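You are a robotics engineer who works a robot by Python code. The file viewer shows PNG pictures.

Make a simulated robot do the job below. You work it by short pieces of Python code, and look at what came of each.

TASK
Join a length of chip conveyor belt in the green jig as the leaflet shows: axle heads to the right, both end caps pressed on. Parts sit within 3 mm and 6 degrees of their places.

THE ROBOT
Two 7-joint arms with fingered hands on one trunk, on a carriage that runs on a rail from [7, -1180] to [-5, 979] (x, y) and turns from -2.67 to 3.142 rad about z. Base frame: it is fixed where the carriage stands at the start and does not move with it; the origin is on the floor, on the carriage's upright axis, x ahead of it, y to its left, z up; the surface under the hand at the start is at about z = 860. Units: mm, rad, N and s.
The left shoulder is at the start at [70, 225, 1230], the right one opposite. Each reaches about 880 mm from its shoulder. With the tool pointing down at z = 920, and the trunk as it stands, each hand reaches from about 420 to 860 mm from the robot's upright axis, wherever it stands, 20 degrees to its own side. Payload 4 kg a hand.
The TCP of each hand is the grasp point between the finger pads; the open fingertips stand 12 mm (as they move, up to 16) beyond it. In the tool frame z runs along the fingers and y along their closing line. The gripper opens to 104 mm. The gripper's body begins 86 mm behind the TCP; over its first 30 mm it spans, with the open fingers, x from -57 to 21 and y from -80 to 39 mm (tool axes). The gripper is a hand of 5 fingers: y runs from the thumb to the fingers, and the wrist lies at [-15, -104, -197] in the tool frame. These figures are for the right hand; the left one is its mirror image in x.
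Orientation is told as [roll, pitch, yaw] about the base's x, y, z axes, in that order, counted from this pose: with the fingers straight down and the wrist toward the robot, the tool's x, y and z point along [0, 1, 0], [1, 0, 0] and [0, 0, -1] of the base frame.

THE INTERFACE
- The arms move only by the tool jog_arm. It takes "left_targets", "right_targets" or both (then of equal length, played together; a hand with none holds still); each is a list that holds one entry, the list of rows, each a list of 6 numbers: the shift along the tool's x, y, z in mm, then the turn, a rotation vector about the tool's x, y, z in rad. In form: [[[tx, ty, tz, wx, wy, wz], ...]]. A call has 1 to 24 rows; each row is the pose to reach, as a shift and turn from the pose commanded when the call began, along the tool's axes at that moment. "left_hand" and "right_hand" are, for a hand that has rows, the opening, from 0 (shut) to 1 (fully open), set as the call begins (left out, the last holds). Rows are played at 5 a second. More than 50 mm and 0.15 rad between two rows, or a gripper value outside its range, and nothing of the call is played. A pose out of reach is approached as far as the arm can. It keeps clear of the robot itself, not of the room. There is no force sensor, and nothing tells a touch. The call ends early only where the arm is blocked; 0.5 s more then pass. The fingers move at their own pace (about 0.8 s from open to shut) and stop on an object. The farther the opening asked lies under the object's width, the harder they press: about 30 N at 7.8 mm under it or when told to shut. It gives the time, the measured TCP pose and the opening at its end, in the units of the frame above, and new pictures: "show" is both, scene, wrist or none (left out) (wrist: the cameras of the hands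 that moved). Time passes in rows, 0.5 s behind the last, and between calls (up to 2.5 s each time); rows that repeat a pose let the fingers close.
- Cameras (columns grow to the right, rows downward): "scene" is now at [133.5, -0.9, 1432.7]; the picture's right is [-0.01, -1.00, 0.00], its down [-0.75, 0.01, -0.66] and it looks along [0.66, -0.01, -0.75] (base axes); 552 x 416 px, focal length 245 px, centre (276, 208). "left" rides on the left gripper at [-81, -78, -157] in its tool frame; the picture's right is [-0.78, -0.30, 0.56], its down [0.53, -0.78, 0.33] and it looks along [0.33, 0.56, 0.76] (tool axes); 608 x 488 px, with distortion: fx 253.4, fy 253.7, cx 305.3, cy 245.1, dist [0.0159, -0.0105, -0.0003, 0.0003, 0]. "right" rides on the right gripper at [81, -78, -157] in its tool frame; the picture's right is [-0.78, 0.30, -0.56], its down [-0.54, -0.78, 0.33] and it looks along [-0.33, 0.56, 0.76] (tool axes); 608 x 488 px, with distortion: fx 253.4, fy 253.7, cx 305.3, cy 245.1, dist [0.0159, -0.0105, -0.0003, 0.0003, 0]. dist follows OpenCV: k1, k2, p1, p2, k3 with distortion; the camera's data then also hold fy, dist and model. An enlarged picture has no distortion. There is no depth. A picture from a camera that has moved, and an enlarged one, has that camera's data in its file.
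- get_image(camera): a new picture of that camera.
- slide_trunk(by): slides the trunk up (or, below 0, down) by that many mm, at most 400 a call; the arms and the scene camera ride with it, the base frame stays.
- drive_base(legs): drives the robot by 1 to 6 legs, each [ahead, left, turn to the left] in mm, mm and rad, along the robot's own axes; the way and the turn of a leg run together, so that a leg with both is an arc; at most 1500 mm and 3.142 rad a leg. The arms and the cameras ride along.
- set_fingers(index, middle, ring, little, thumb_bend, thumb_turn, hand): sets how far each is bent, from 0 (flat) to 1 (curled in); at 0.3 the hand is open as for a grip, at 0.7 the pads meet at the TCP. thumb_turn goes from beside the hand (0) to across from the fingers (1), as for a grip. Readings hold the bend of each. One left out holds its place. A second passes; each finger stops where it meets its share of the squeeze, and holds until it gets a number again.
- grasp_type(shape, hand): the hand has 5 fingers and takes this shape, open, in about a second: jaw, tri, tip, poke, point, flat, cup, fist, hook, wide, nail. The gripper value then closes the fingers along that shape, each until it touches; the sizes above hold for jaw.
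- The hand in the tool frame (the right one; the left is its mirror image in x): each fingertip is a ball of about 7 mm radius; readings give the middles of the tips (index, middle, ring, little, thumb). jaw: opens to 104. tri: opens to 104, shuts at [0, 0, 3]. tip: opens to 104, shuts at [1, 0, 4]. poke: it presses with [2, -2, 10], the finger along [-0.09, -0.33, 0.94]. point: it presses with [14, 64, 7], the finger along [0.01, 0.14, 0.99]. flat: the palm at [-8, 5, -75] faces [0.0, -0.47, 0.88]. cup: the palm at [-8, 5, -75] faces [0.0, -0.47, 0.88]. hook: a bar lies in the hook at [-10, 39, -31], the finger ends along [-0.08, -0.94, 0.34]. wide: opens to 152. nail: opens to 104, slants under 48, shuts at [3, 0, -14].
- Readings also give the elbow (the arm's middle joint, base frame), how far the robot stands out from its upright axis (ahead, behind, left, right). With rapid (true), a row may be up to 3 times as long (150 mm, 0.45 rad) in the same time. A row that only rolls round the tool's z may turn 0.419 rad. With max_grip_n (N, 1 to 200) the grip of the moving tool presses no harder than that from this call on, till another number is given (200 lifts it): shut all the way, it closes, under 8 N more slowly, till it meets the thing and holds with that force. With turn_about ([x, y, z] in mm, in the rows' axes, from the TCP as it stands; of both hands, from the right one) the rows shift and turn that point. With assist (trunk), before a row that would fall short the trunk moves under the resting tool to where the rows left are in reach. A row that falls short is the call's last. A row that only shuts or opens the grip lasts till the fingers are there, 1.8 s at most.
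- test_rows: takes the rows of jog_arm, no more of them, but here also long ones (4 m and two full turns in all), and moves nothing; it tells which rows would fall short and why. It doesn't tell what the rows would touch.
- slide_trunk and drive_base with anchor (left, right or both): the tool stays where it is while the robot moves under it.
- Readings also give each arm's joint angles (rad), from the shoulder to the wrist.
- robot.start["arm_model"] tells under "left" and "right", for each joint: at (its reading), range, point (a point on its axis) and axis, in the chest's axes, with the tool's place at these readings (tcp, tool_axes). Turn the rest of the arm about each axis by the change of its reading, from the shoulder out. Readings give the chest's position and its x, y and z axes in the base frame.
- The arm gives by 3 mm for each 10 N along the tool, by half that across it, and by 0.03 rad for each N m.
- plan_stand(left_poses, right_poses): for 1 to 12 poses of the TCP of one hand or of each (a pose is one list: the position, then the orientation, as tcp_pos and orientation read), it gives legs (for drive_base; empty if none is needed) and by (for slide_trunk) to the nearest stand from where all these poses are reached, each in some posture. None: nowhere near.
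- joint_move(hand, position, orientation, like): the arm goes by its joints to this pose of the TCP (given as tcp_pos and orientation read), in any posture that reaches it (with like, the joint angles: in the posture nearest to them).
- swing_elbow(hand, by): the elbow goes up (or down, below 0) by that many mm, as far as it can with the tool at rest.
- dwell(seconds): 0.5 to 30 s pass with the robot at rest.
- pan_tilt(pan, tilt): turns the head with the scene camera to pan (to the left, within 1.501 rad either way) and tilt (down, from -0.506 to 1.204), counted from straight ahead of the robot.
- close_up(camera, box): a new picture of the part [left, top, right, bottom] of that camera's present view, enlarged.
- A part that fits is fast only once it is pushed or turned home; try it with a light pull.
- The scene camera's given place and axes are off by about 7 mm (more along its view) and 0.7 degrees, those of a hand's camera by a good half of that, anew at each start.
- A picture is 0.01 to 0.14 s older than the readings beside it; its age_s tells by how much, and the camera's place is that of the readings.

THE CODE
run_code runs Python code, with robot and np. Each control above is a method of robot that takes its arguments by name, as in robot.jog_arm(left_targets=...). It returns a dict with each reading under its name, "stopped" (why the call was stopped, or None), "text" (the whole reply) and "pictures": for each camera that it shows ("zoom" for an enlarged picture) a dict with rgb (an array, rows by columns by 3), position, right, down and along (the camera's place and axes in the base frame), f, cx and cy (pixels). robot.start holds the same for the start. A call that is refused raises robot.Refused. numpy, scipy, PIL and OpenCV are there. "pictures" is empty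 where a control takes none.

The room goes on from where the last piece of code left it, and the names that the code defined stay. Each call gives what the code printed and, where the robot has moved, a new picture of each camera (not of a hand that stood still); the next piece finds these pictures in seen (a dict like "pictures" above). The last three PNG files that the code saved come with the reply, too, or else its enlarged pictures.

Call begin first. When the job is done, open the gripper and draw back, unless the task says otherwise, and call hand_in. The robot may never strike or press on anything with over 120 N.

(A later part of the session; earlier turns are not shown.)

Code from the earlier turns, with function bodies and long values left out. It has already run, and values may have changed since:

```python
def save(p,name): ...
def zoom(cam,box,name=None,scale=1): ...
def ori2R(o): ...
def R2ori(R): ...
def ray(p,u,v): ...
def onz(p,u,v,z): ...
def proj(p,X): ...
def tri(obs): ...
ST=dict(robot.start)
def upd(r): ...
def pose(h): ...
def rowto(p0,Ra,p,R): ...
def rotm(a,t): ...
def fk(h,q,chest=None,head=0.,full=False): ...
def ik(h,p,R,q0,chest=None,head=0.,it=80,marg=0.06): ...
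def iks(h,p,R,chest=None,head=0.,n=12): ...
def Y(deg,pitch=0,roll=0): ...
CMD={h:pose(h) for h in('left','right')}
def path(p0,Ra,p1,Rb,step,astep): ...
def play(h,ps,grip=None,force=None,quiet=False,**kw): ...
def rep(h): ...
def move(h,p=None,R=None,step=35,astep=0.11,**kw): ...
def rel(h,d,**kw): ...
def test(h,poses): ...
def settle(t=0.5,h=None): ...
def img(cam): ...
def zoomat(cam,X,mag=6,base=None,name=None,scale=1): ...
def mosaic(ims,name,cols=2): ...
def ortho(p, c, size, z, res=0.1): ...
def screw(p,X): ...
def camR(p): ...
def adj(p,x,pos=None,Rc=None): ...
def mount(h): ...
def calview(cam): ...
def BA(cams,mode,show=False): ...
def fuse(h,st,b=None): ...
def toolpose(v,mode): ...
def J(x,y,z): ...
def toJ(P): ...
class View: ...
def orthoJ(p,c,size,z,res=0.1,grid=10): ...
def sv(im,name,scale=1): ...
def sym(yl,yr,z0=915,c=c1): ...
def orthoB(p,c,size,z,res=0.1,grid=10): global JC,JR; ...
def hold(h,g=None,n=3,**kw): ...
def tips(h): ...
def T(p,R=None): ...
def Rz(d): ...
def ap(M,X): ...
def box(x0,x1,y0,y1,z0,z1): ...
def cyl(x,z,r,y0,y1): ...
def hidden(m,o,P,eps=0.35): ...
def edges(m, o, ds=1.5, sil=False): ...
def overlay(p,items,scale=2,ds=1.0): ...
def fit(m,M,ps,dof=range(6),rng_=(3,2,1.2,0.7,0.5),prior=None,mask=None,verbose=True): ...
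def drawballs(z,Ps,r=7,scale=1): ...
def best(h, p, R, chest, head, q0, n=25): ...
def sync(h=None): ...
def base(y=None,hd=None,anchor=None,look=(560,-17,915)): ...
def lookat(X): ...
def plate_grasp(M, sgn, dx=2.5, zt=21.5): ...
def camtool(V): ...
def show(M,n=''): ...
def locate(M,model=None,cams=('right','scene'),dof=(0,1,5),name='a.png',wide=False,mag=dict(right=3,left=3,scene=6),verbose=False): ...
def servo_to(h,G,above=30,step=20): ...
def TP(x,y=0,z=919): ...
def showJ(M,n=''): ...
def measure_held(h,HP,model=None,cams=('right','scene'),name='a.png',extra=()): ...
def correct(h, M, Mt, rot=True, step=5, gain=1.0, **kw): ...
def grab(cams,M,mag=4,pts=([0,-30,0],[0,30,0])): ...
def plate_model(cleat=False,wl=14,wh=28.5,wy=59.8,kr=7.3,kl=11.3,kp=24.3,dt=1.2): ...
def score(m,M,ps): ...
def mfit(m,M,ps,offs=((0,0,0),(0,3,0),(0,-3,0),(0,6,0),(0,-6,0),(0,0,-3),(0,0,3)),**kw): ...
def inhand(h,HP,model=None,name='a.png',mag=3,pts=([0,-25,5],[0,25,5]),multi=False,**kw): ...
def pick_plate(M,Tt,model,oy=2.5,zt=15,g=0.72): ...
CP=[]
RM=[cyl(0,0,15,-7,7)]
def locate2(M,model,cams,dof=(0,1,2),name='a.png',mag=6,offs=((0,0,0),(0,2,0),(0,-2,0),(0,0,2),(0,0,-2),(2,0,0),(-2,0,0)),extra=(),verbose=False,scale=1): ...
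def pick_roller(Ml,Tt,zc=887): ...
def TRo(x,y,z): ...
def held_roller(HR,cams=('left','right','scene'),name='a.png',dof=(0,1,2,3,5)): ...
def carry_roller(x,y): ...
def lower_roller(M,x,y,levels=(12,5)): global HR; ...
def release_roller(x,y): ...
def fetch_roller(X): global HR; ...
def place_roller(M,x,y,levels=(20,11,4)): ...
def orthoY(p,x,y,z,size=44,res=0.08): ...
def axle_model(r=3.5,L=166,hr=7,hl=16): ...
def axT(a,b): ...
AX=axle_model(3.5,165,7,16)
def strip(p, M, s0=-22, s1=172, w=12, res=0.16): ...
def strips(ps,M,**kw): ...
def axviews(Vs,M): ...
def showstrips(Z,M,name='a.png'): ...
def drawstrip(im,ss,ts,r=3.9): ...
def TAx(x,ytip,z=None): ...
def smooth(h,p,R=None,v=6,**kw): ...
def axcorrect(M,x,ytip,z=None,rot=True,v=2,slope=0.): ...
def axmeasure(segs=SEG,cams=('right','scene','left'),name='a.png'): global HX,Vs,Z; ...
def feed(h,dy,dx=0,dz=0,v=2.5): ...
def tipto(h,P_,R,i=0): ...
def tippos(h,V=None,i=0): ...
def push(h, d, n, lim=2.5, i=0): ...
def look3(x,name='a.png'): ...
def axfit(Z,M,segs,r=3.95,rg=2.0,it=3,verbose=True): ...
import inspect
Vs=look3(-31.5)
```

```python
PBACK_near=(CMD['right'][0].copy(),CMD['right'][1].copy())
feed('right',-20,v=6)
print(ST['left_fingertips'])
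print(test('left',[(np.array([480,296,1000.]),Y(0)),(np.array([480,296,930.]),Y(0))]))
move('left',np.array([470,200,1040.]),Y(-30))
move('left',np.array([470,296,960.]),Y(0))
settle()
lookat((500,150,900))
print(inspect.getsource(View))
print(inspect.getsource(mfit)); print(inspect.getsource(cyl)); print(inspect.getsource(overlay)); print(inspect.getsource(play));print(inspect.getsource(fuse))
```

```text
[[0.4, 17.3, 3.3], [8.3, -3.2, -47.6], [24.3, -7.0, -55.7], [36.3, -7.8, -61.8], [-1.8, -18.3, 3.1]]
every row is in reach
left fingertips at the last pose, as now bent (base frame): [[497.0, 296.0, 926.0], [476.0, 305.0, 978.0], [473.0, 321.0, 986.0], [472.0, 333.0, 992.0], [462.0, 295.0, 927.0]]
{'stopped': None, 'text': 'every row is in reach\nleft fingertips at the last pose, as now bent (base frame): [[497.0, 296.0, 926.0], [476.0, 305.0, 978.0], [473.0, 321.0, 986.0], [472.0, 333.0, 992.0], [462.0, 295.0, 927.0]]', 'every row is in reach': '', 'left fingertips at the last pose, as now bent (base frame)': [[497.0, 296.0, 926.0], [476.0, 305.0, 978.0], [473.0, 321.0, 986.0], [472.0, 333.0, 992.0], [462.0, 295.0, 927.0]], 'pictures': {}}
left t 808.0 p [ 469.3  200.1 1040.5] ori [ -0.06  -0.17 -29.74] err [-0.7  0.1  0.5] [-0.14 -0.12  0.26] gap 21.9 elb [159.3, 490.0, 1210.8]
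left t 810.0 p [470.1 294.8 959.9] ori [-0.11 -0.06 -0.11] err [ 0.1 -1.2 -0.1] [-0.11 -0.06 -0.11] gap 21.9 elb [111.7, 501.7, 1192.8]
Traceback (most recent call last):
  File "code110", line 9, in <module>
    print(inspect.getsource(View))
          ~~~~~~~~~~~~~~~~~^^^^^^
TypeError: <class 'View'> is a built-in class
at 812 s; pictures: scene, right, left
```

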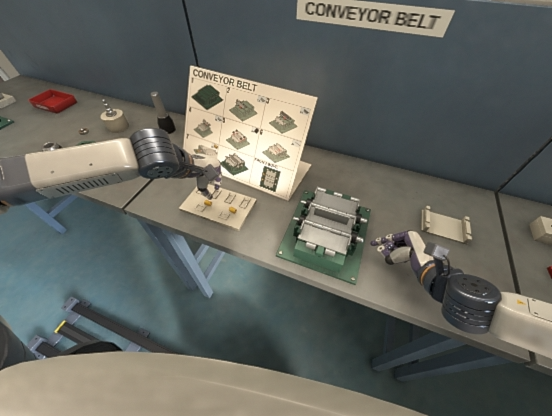

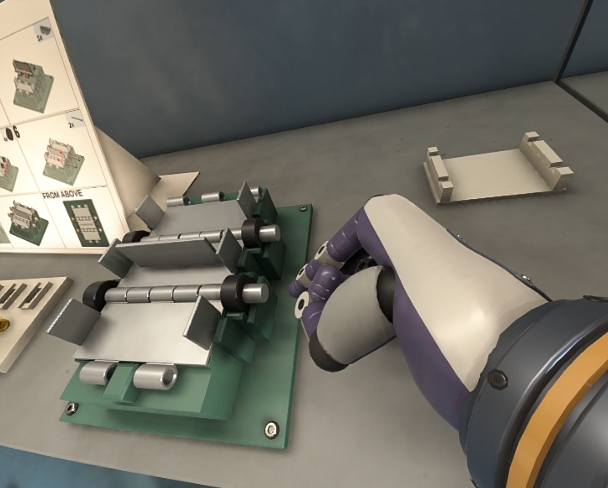

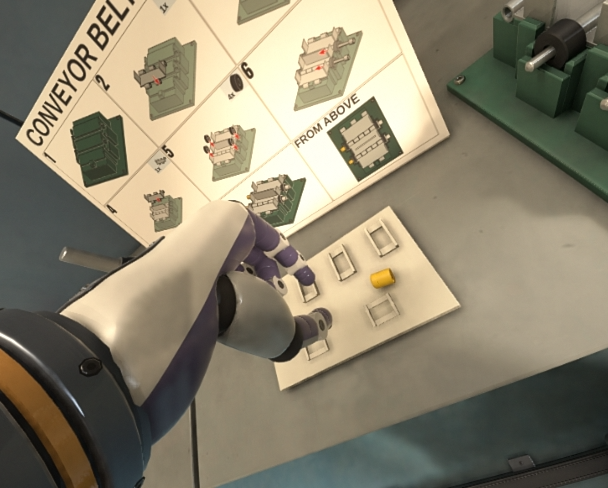

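```python
Vl=View('left',ref=False);Vs_=View('scene')
z1=Vl.zoom(CP[1],6);z2=Vs_.zoom(CP[1],12);z3=Vs_.zoom(CP[0],12)
z4=robot.close_up(camera='left',box=[300,80,420,190])['pictures']['zoom']
mosaic([z1,z2,z3,z4],'a.png')
```

```text
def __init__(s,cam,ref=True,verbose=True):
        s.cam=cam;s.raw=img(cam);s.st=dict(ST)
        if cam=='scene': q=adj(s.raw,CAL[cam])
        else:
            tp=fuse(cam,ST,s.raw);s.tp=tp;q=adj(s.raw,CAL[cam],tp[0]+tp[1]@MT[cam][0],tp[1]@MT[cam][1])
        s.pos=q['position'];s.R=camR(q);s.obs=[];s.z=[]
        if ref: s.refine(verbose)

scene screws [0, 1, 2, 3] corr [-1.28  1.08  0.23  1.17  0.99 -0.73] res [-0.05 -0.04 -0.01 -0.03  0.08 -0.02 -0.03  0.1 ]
at 812 s; pictures: a.png
```

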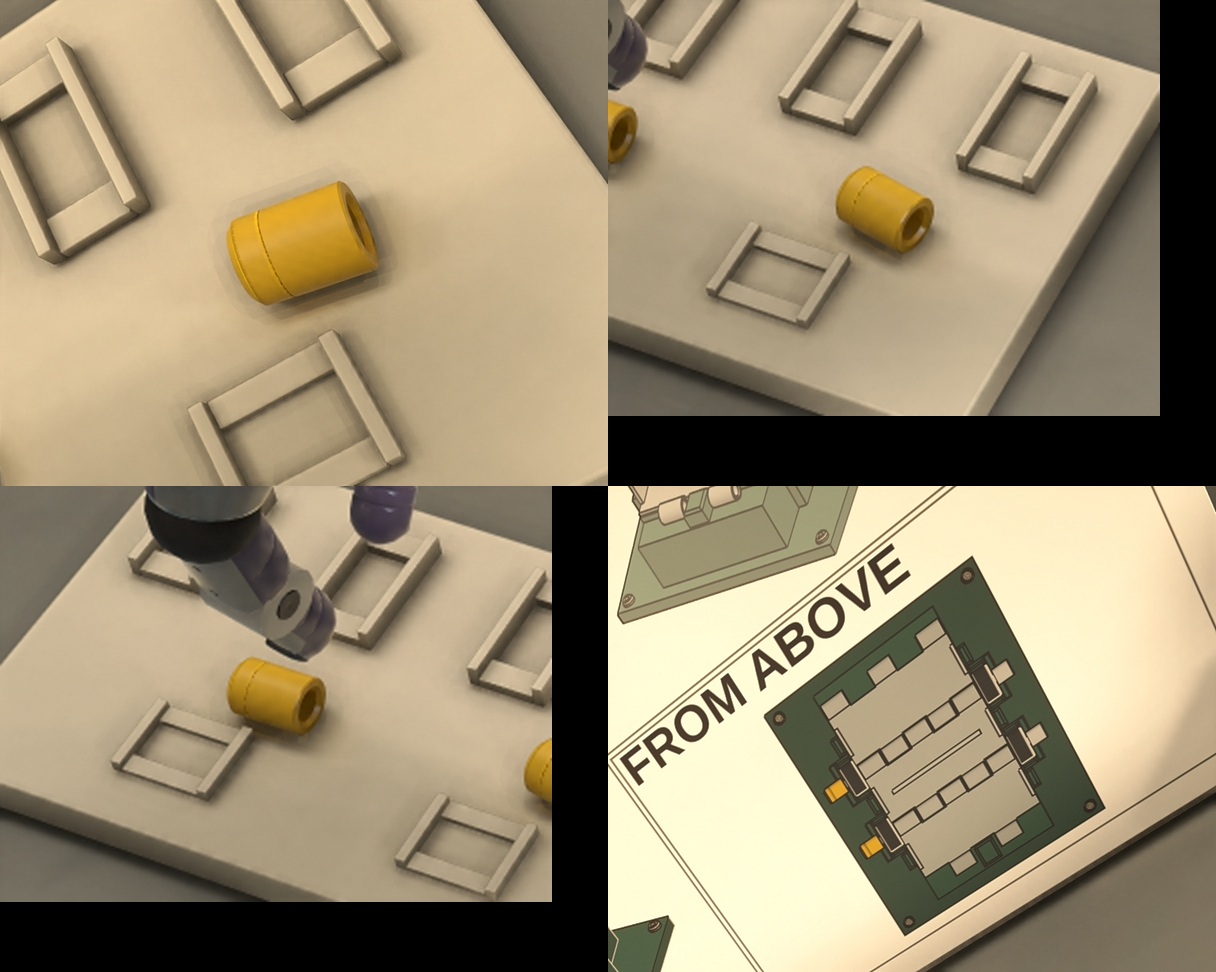

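```python
print(RM,AX)
ob=[(z1,302,243),(z2,885-608,209)]
print(tri(ob))
```

```text
[('cyl', 0, 0, 15, -7, 7)] [('cyl', 0, 0, 3.5, 0, 165), ('cyl', 0, 0, 7, -16, 0)]
(array([485.95, 256.38, 877.74]), [0.05, 0.05])
at 812 s; pictures: none, as the robot has not moved
```

```python
res_=[]
for r_ in (6.5,7,7.5,8):
    for L in (18,19,20,21,22):
        m=[cyl(0,0,r_,-L/2,L/2)]
        M=fit(m,T([485.95,256.4,877.7],Rz(np.radians(0))),[z1,z2],dof=(0,1,2,5),verbose=False)
        res_.append((score(m,M,[z1,z2]),r_,L,M))
res_.sort(key=lambda a:-a[0])
for s,r_,L,M in res_[:5]: show(M,(round(s,4),r_,L))
s,rC,LC,M=res_[0];CAPM=[cyl(0,0,rC,-LC/2,LC/2)];C1=M
mosaic([overlay(z1,[(CAPM,M)],1),overlay(z2,[(CAPM,M)],1)],'a.png')
```

```text
(np.float64(0.13), 7.5, 20) [485.62 256.49 878.12] [  0.     0.   -10.67]
(np.float64(0.1283), 7.5, 19) [485.68 256.4  877.98] [  0.     0.   -10.84]
(np.float64(0.1254), 7.5, 18) [485.59 256.56 878.26] [  0.     0.   -10.74]
(np.float64(0.1141), 7.5, 21) [485.71 255.81 877.62] [  0.     0.   -10.84]
(np.float64(0.1099), 8, 19) [485.94 257.1  876.51] [  0.     0.   -11.92]
at 812 s; pictures: a.png
```

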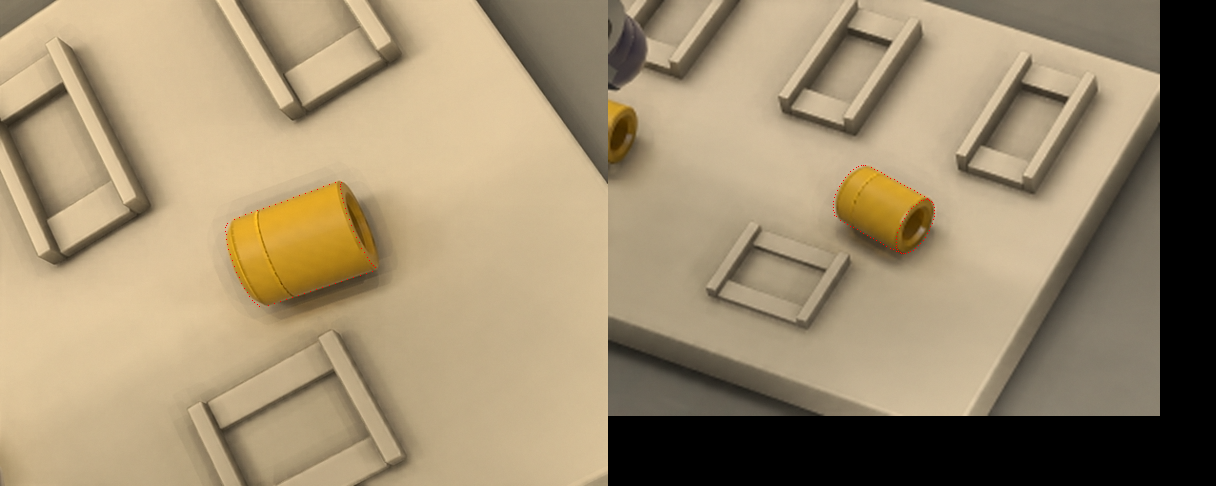

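```python
za=Vl.zoom(np.array([475,258,874.]),4);zb=Vs_.zoom(np.array([475,258,874.]),8)
# frame corners seen in both
a=orthoB(za,(480,258),(70,70),874.5,res=0.12);b=orthoB(zb,(480,258),(70,70),874.5,res=0.12)
mosaic([a,b],'a.png')
print(tri([(z1,335,331),(z2,850-608,256)]), tri([(z1,189,409),(z2,750-608,223)]))
```

```text
(array([471.98, 259.05, 874.28]), [0.16, 0.16]) (array([472.  , 286.65, 873.89]), [0.09, 0.09])
at 812 s; pictures: a.png
```

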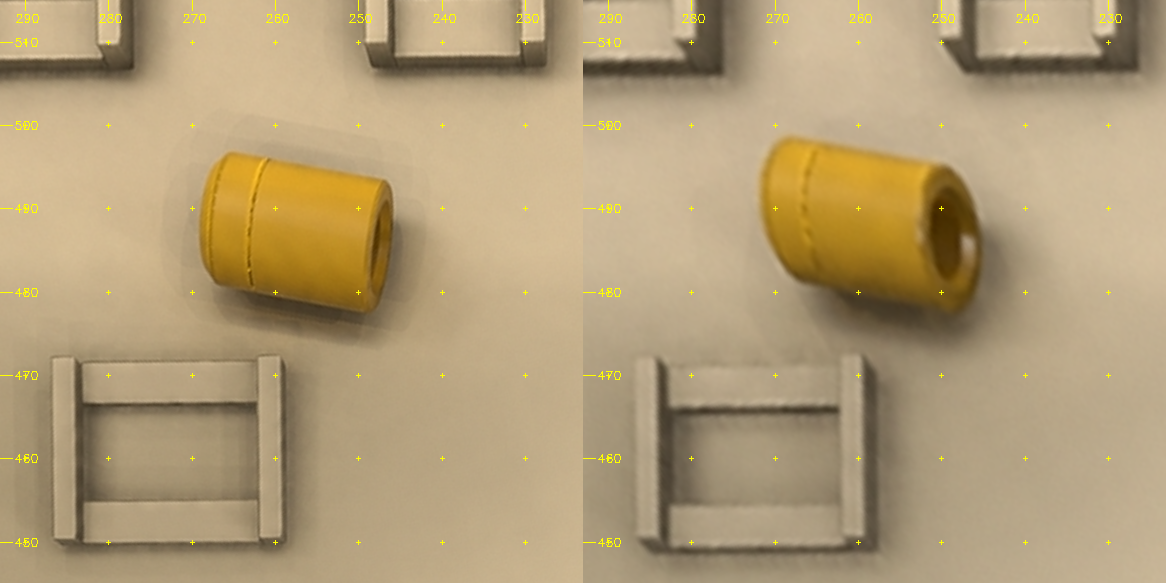

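```python
TP={}
for g in (14,25):
    hold('left',g/104,n=4,force=5);TP[g]=np.array(ST['left_fingertips']);print(g,ST['left_finger_gap'],TP[g][[0,4]])
move('left',np.array([470,372,950.]),Y(0));settle()
Vl=View('left',ref=False);Vs_=View('scene')
X0=np.array([481,337.7,878.])
z1=Vl.zoom(X0,6);z2=Vs_.zoom(X0,12)
C0=mfit(CAPM,T(X0),[z1,z2],offs=((0,0,0),(2,0,0),(-2,0,0),(0,2,0),(0,-2,0)),dof=(0,1,2,5));show(C0)
za=Vl.zoom(np.array([472,340,874.]),4)
mosaic([overlay(z1,[(CAPM,C0)],1),overlay(z2,[(CAPM,C0)],1),orthoB(za,(476,338),(70,70),874.2,res=0.14)],'a.png',3)
```

```text
14 11.3 [[ -1.8  14.2   3.8]
 [  0.3 -14.1   2.6]]
25 21.4 [[ -0.1  19.    3.4]
 [  0.  -21.2   2.7]]
left t 816.0 p [470.  370.2 949.4] ori [-0.17 -0.06 -0.17] err [ 0.  -1.8 -0.6] [-0.17 -0.06 -0.17] gap 21.4 elb [74.5, 509.6, 1199.0]
scene screws [0, 1, 2, 3] corr [-1.06  0.92  0.02  0.95  0.67 -0.7 ] res [-0.02 -0.03 -0.03 -0.04  0.09 -0.02 -0.04  0.08]
 [480.82 337.77 878.39] [0.   0.   0.75]
at 816 s; pictures: scene, left, a.png
```

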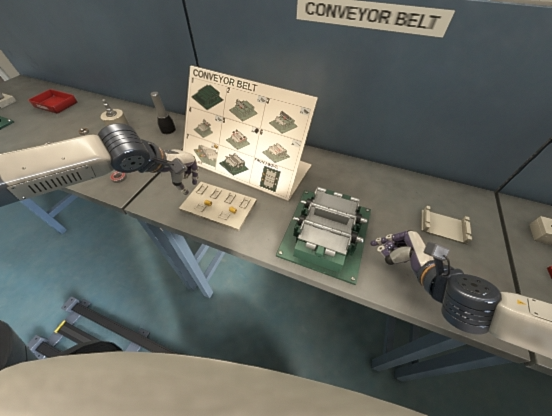

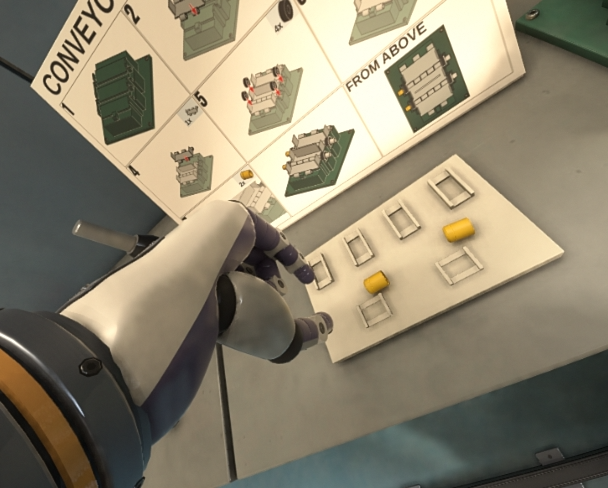

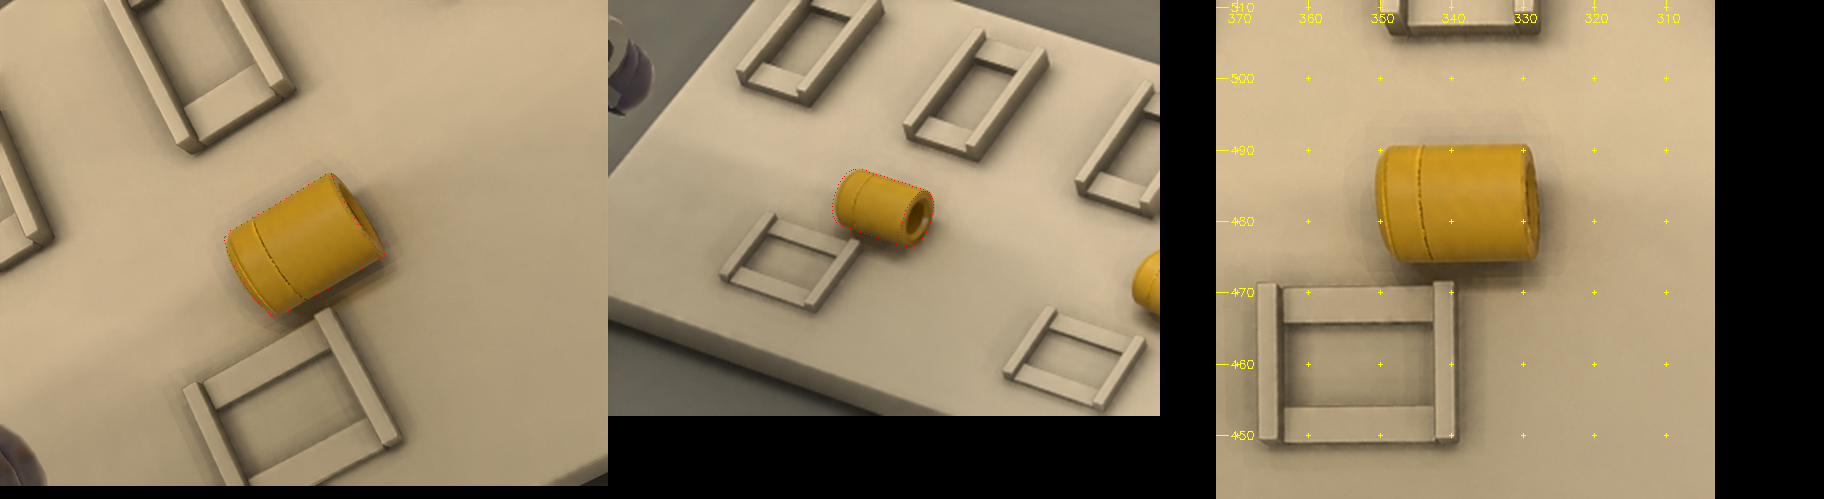

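```python
print(ST['left_finger_gap'],np.array(ST['left_fingertips'])[[0,4]])
RG=Y(-10.7,8)
mid=np.array([-0.5,0,3.3])
move('left',C1[:3,3]+[0,0,60]-RG@mid,RG)
smooth('left',C1[:3,3]+[0,0,22]-RG@mid,v=12);settle()
def capview(M,name='a.png',dof=(0,1,2,5),cams=('left','scene'),verbose=True,ref=False):
    Vs={c:View(c,ref=(c!='left' or ref),verbose=False) for c in cams}
    zs=[V.zoom(M[:3,3],{'left':6,'scene':12,'right':8}[c]) for c,V in Vs.items()]
    Mn=mfit(CAPM,M,zs,offs=((0,0,0),(1.5,0,0),(-1.5,0,0),(0,2,0),(0,-2,0),(0,0,1.5),(0,0,-1.5)),dof=dof)
    Tt=camtool(Vs['left']);tp=ap(Tt,np.array(ST['left_fingertips'])[[0,4]])
    if verbose:
        show(Mn,'cap');print('tips in cap frame',ap(np.linalg.inv(Mn),tp),'gap',ST['left_finger_gap']);show(np.linalg.inv(Tt)@Mn,'cap in tool')
    ims=[]
    for z in zs:
        im=overlay(z,[(CAPM,Mn)],1);zz=dict(z);zz['rgb']=im;ims.append(drawballs(zz,tp,7))
    mosaic(ims,name,len(ims));return Mn,Tt,Vs,zs
Mn,Tt,Vs,zs=capview(C1)
mosaic([drawballs(z,ap(Tt,np.array(ST['left_fingertips'])[[0,4]]),7) for z in (Vs['left'].zoom(C1[:3,3]+[0,0,15],4),Vs['scene'].zoom(C1[:3,3]+[0,0,15],9))],'b.png')
```

```text
21.4 [[ -0.1  19.    3.4]
 [  0.  -21.2   2.7]]
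left t 817.7 p [484.5 254.2 943.3] ori [  0.11   7.91 -10.83] err [-1.66 -2.69  1.91] [ 0.09 -0.11 -0.14] gap 21.4 elb [164.1, 483.9, 1180.8]
left t 819.1 p [485.9 256.7 903. ] ori [  0.     7.91 -10.83] err [-0.26 -0.19 -0.39] [-0.02 -0.09 -0.13] gap 21.4 elb [163.6, 479.4, 1168.8]
cap [483.7  255.38 880.67] [  0.     0.   -10.02]
tips in cap frame [[ 19.33   0.51  16.43]
 [-20.39   1.11  22.63]] gap 21.4
cap in tool [-0.86  2.11 22.32] [179.87   7.87  89.26]
at 820 s; pictures: scene, left, a.png, b.png
```

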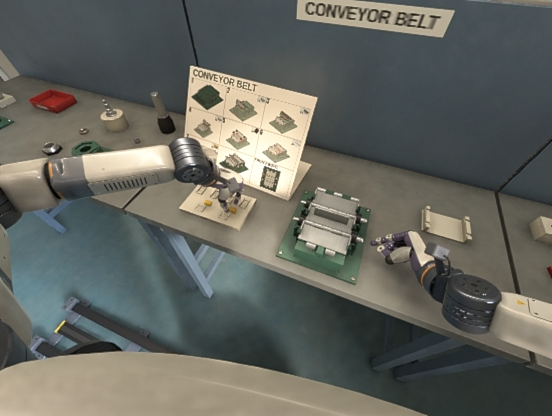

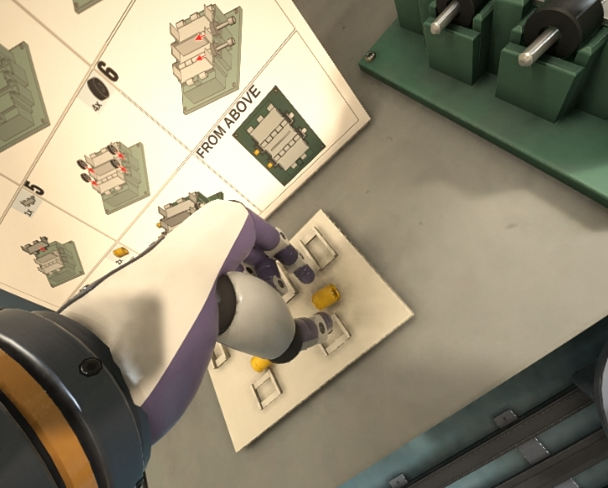

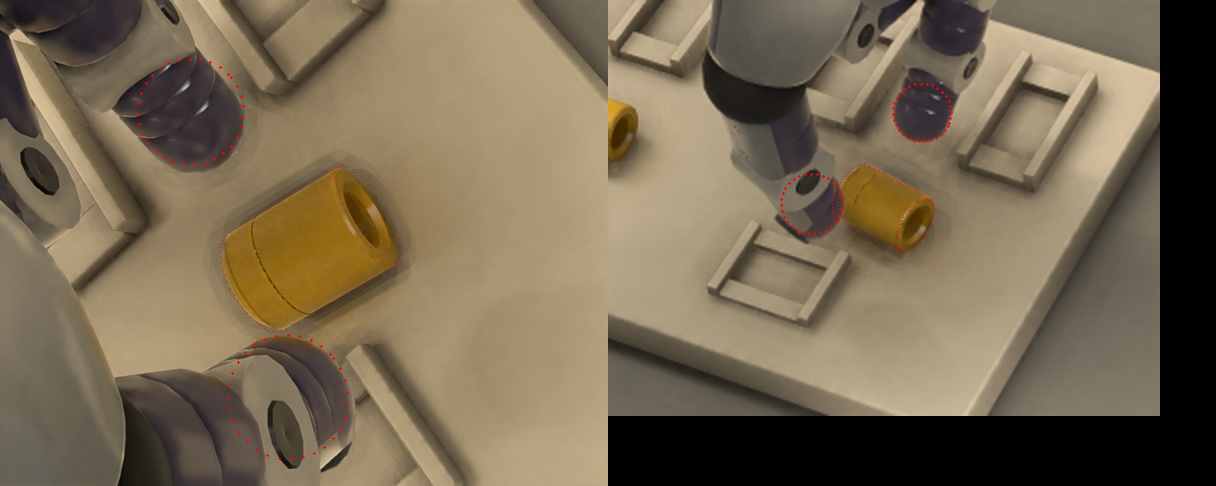

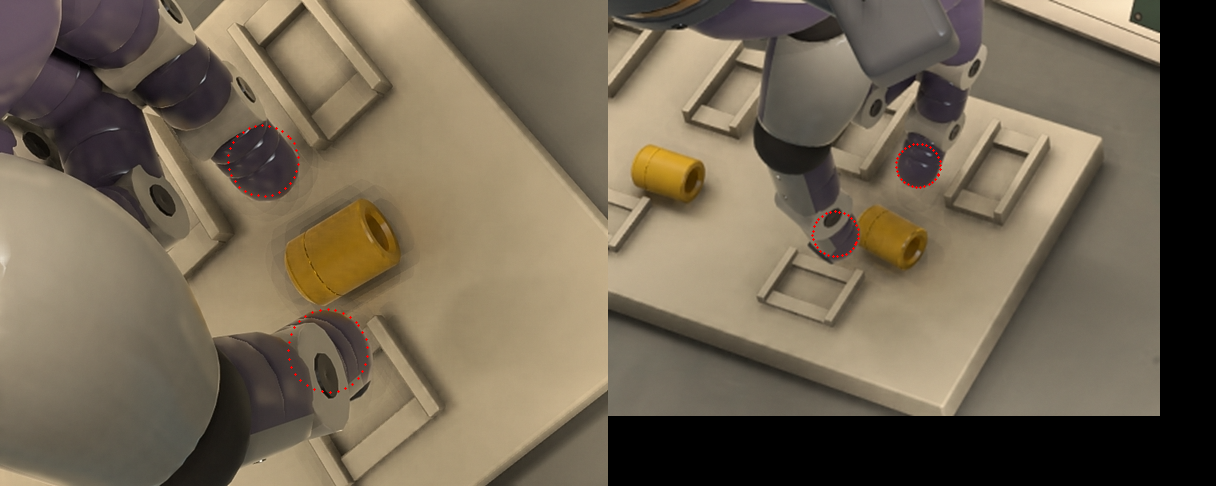

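```python
pR=CMD['right'][0]+np.array([-40,0,25.])
print(test('right',[(pR,Y(8,0,50))])['text'])
move('right',pR,Y(8,0,50));settle()
Mn,Tt,Vs,zs=capview(C1,cams=('left','scene','right'))
print(Vs['right'].pos,[o[3] for o in Vs['right'].obs])
```

```text
every row is in reach
right fingertips at the last pose, as now bent (base frame): [[458.0, -134.0, 944.0], [460.0, -180.0, 968.0], [458.0, -196.0, 961.0], [459.0, -210.0, 956.0], [458.0, -166.0, 976.0]]
every row is in reach
right fingertips at the last pose, as now bent (base frame): [[458.0, -134.0, 944.0], [460.0, -180.0, 968.0], [458.0, -196.0, 961.0], [459.0, -210.0, 956.0], [458.0, -166.0, 976.0]]
right t 820.9 p [ 455.8 -136.   945.4] ori [49.96 -0.23  8.02] err [-0.29  1.39  1.93] [-0.01 -0.23  0.02] gap 0.0 elb [258.1, -573.9, 1203.7]
cap [485.12 256.57 878.08] [  0.     0.   -10.15]
tips in cap frame [[ 18.53  -0.33  18.82]
 [-21.19   0.17  25.  ]] gap 21.4
cap in tool [ 0.03  3.21 24.57] [179.88   7.85  89.41]
[ 387.44 -216.12 1108.47] [0]
at 821 s; pictures: scene, right, a.png
```

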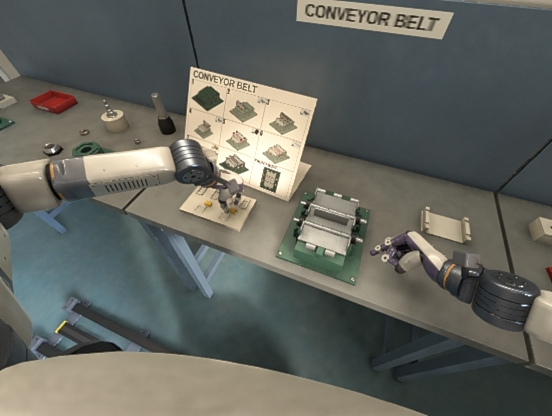

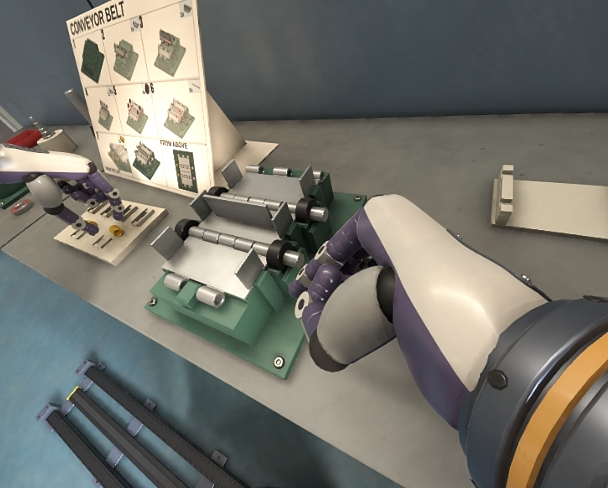

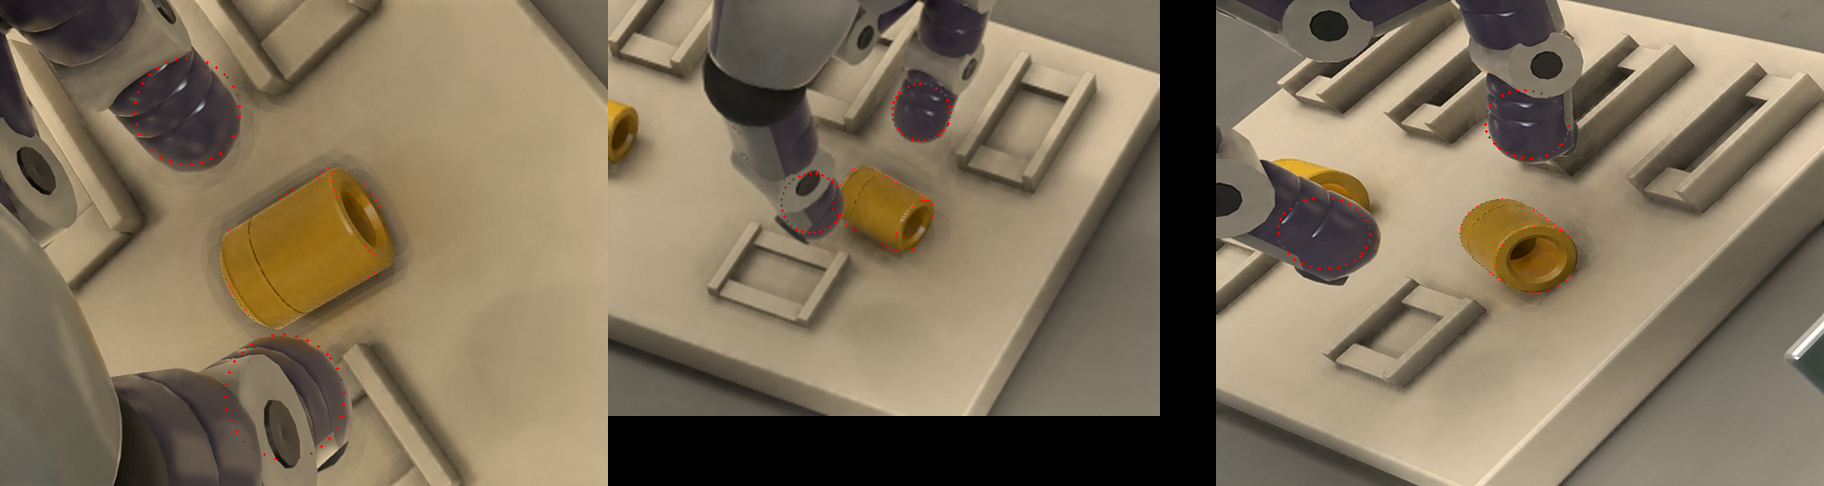

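```python
C1=Mn
hold('left',21.5/104,n=4,force=4)
smooth('left',CMD['left'][0]+np.array([0,0,-17.3]),v=5);settle()
Mn,Tt,Vs,zs=capview(C1,cams=('left','scene','right'))
```

```text
left t 823.9 p [486.4 255.7 886.8] ori [  0.23   7.85 -10.66] err [ 0.24 -1.19  0.71] [ 0.2  -0.19  0.01] gap 20.1 elb [165.4, 476.8, 1163.8]
cap [485.81 256.86 877.77] [  0.     0.   -10.49]
tips in cap frame [[ 17.02  -0.7    2.6 ]
 [-18.43  -0.44   9.05]] gap 19.7
cap in tool [0.33 0.88 9.08] [180.     7.76  89.75]
at 824 s; pictures: scene, left, a.png
```

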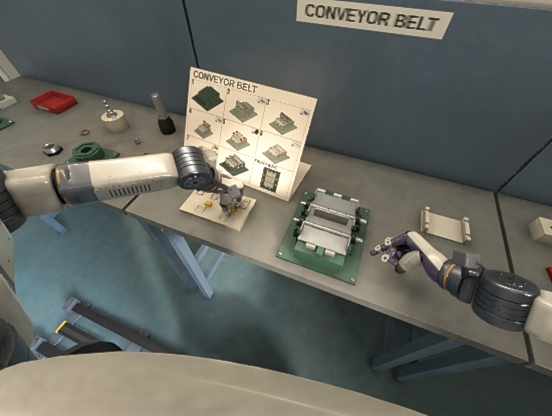

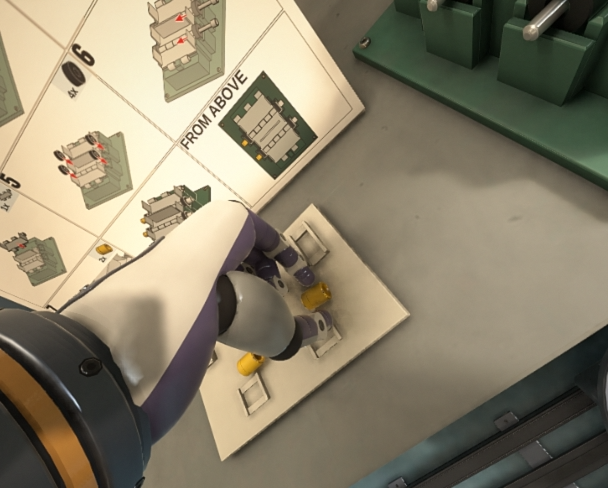

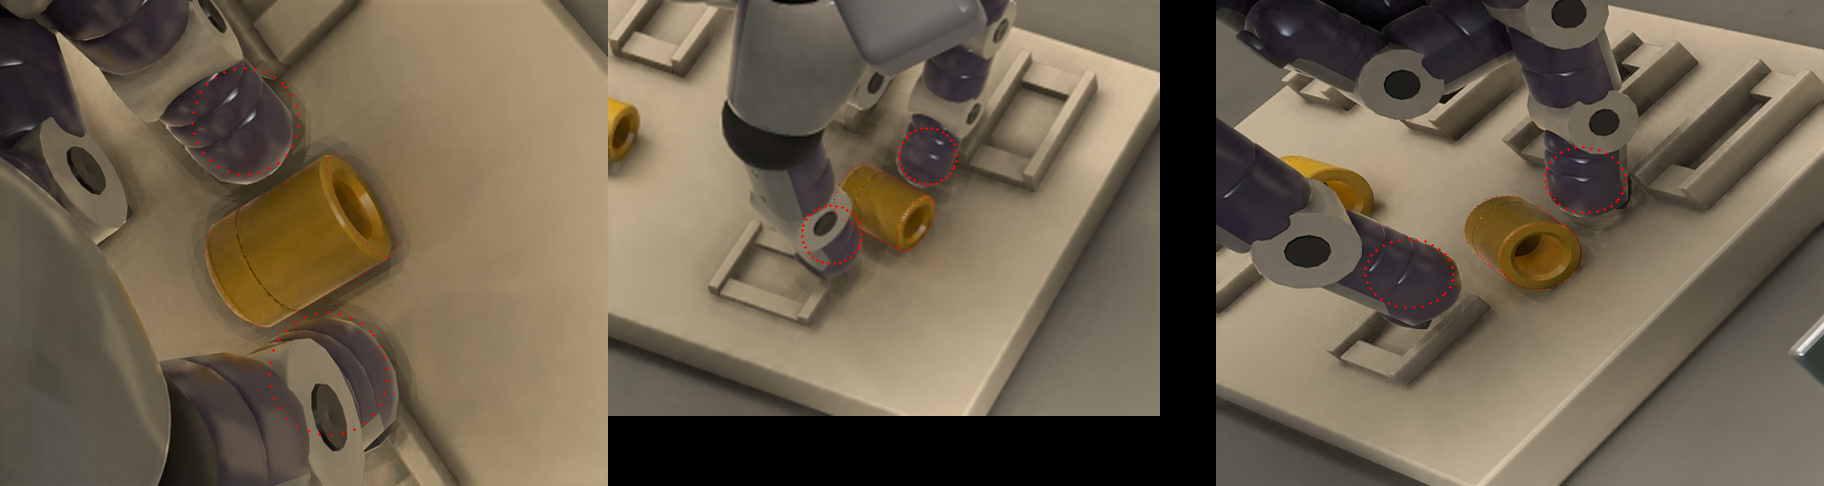

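```python
smooth('left',CMD['left'][0]+np.array([0,0,-0.8]),v=3,quiet=True)
hold('left',10/104,n=6,force=3);print(ST['left_finger_gap'])
Mn,Tt,Vs,zs=capview(C1,cams=('left','scene','right'),name='b.png')
```

```text
12.0
cap [485.16 256.89 877.99] [  0.     0.   -10.99]
tips in cap frame [[ 12.93   0.06   1.59]
 [-12.75   0.33   5.71]] gap 12.0
cap in tool [-0.3   0.3   7.53] [180.     7.78  90.29]
at 827 s; pictures: scene, left, b.png
```

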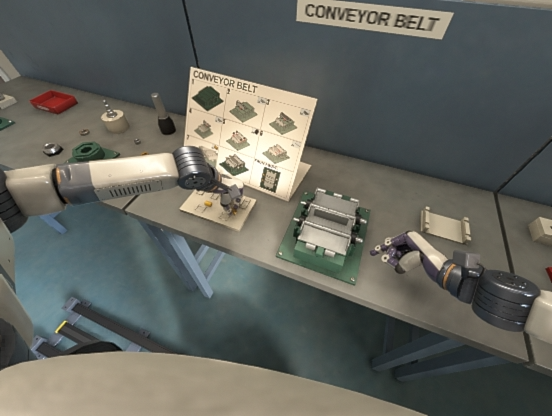

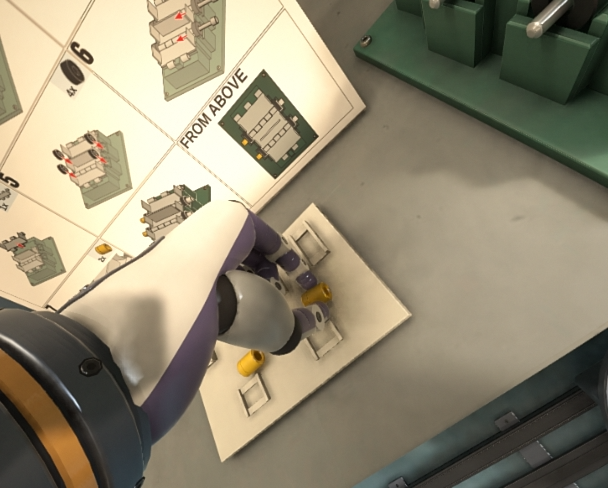

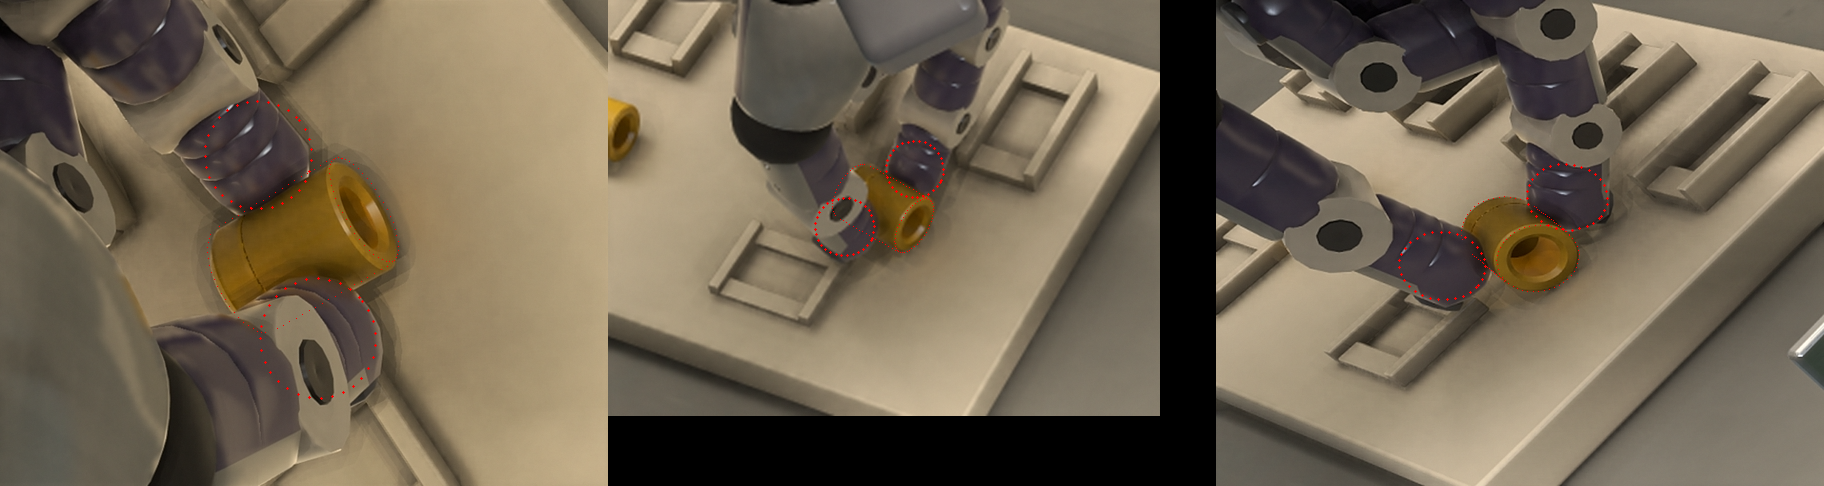

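```python
smooth('left',CMD['left'][0]+np.array([-6,-16,0.8]),v=3,quiet=True);settle()
Mn,Tt,Vs,zs=capview(T([-6,-16,0.8])@Mn,cams=('left','scene','right'),dof=(0,1,2,3,5))
```

```text
cap [479.13 240.26 878.31] [ -1.41  -0.28 -11.2 ]
tips in cap frame [[ 13.53  -0.44   3.2 ]
 [-11.39   0.75   7.03]] gap 12.0
cap in tool [-0.62  0.27  8.11] [178.6    8.21  90.49]
at 829 s; pictures: scene, left, a.png
```

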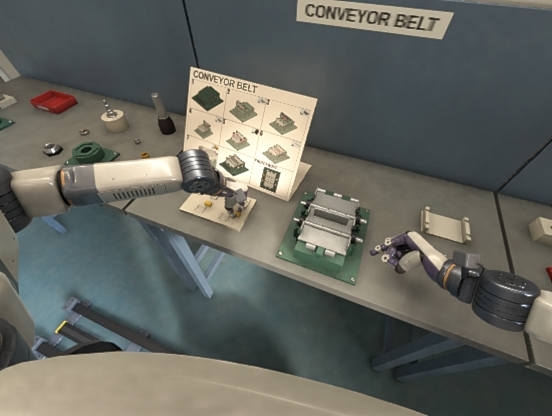

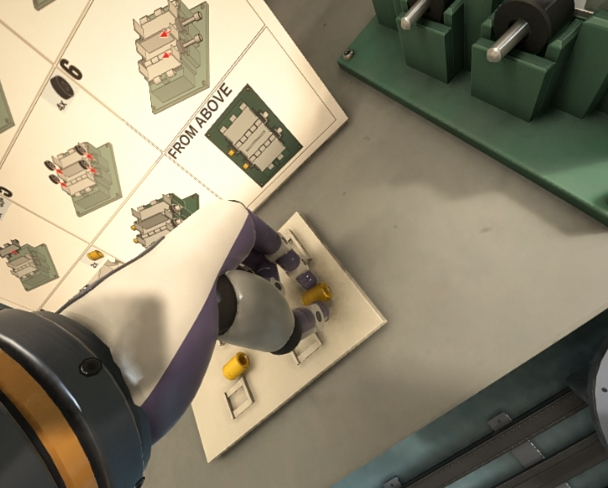

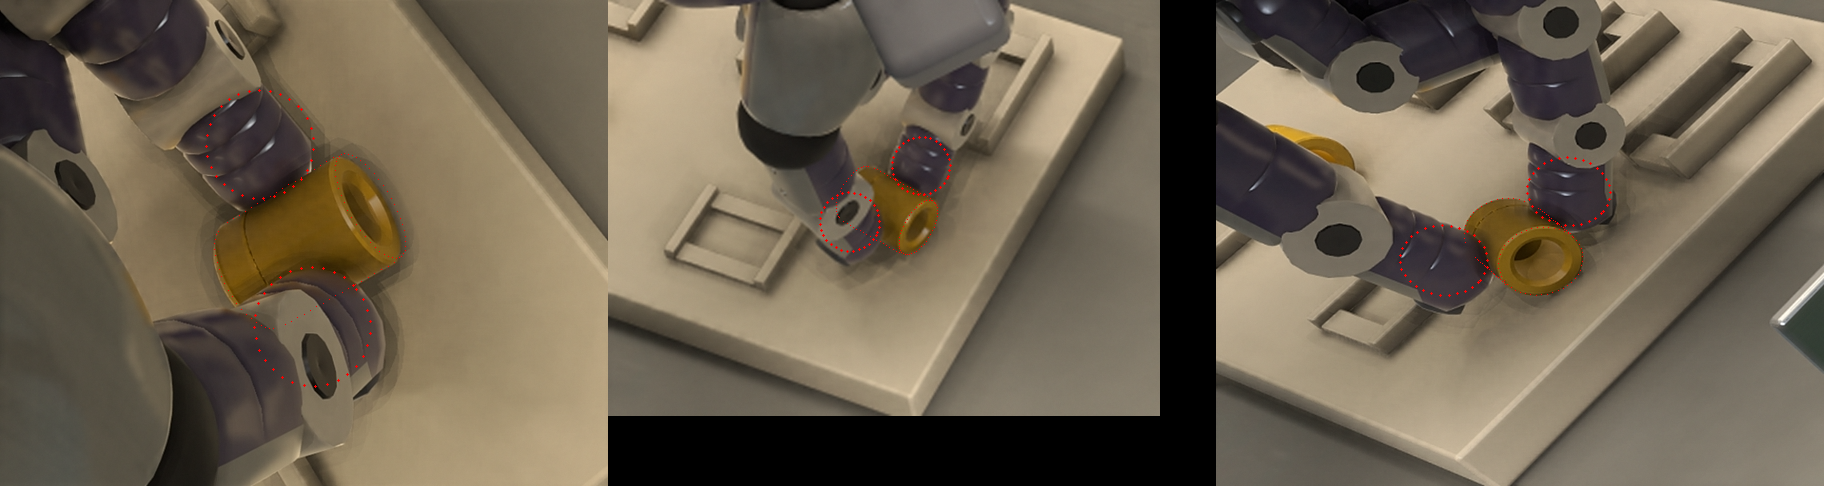

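```python
smooth('left',CMD['left'][0]+np.array([0,0,-0.9]),v=2,quiet=True)
hold('left',19/104,n=5,force=5)
smooth('left',CMD['left'][0]+np.array([0,0,-2.3]),Y(-10.7,7),v=1.5,quiet=True);settle(0.5)
Mn,Tt,Vs,zs=capview(Mn,cams=('left','scene','right'),dof=(0,1,2,5),name='b.png')
hold('left',9/104,n=7,force=5);settle(0.5)
Mn,Tt,Vs,zs=capview(Mn,cams=('left','scene','right'),dof=(0,1,2,3,5))
```

```text
cap [478.99 239.75 878.58] [ -1.41  -0.28 -10.59]
tips in cap frame [[ 14.86   0.4    1.06]
 [-15.32   0.73   6.32]] gap 17.6
cap in tool [-0.55  0.08  7.17] [178.72   7.06  89.91]
cap [479.84 239.86 878.43] [ -1.29  -0.24 -11.32]
tips in cap frame [[ 11.89  -0.19   1.79]
 [-12.24   0.15   7.15]] gap 13.1
cap in tool [-0.11  0.13  7.37] [179.     7.18  90.63]
at 836 s; pictures: scene, b.png, a.png
```

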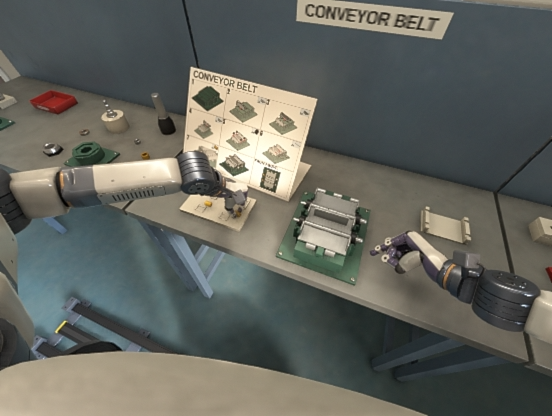

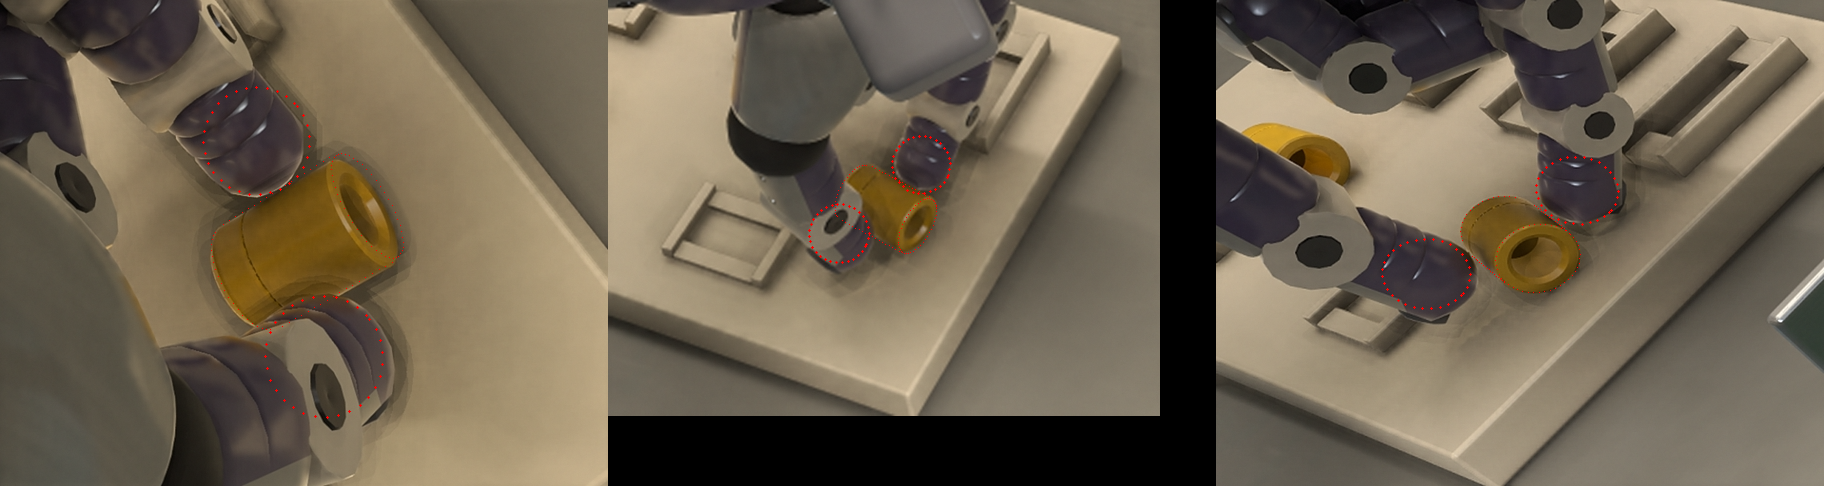

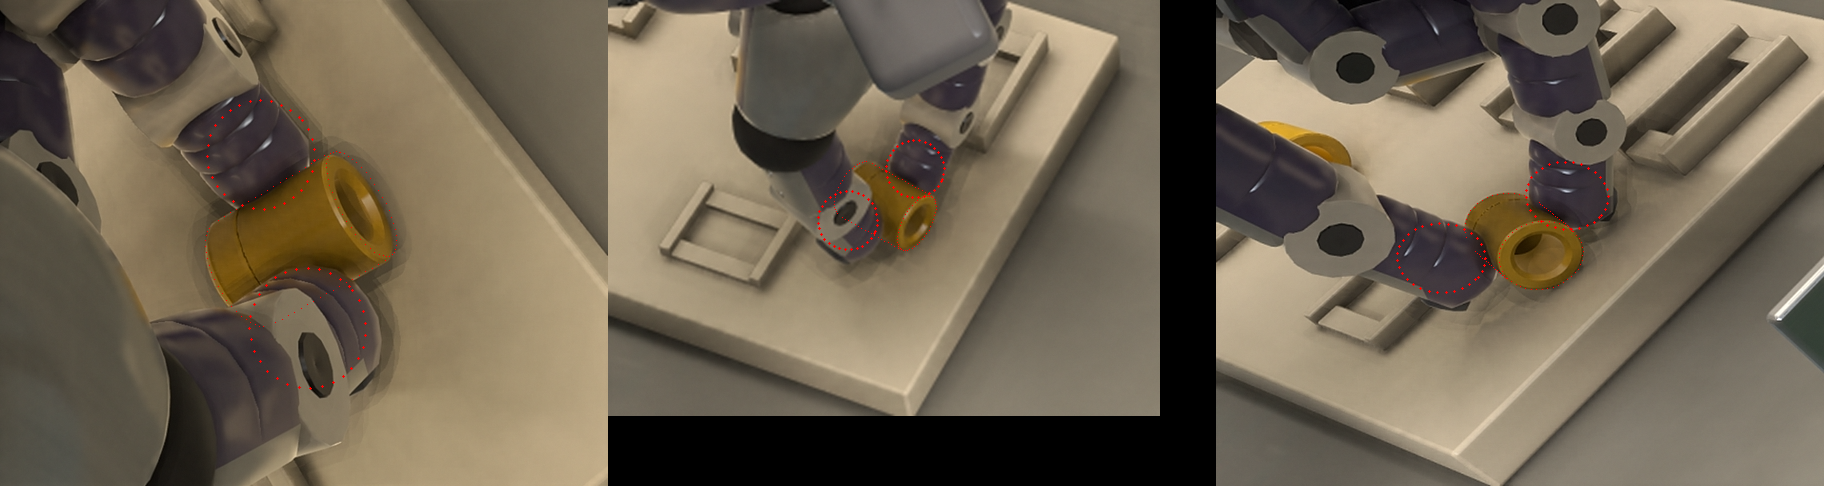

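```python
rep('left');print(CMD['left'][0],Tt[:3,3])
V=Vs['right'];za=V.zoom(Mn[:3,3],14)
sv(np.asarray(za['rgb']),'a.png',2)
```

```text
left t 835.6 p [481.8 240.3 885.8] ori [ -0.23   6.93 -10.71] err [ 1.64 -0.59  2.91] [-0.24 -0.02  0.01] gap 13.1 elb [167.2, 476.8, 1157.9]
[480.16 240.89 882.89] [480.61 239.85 885.75]
at 836 s; pictures: a.png
```

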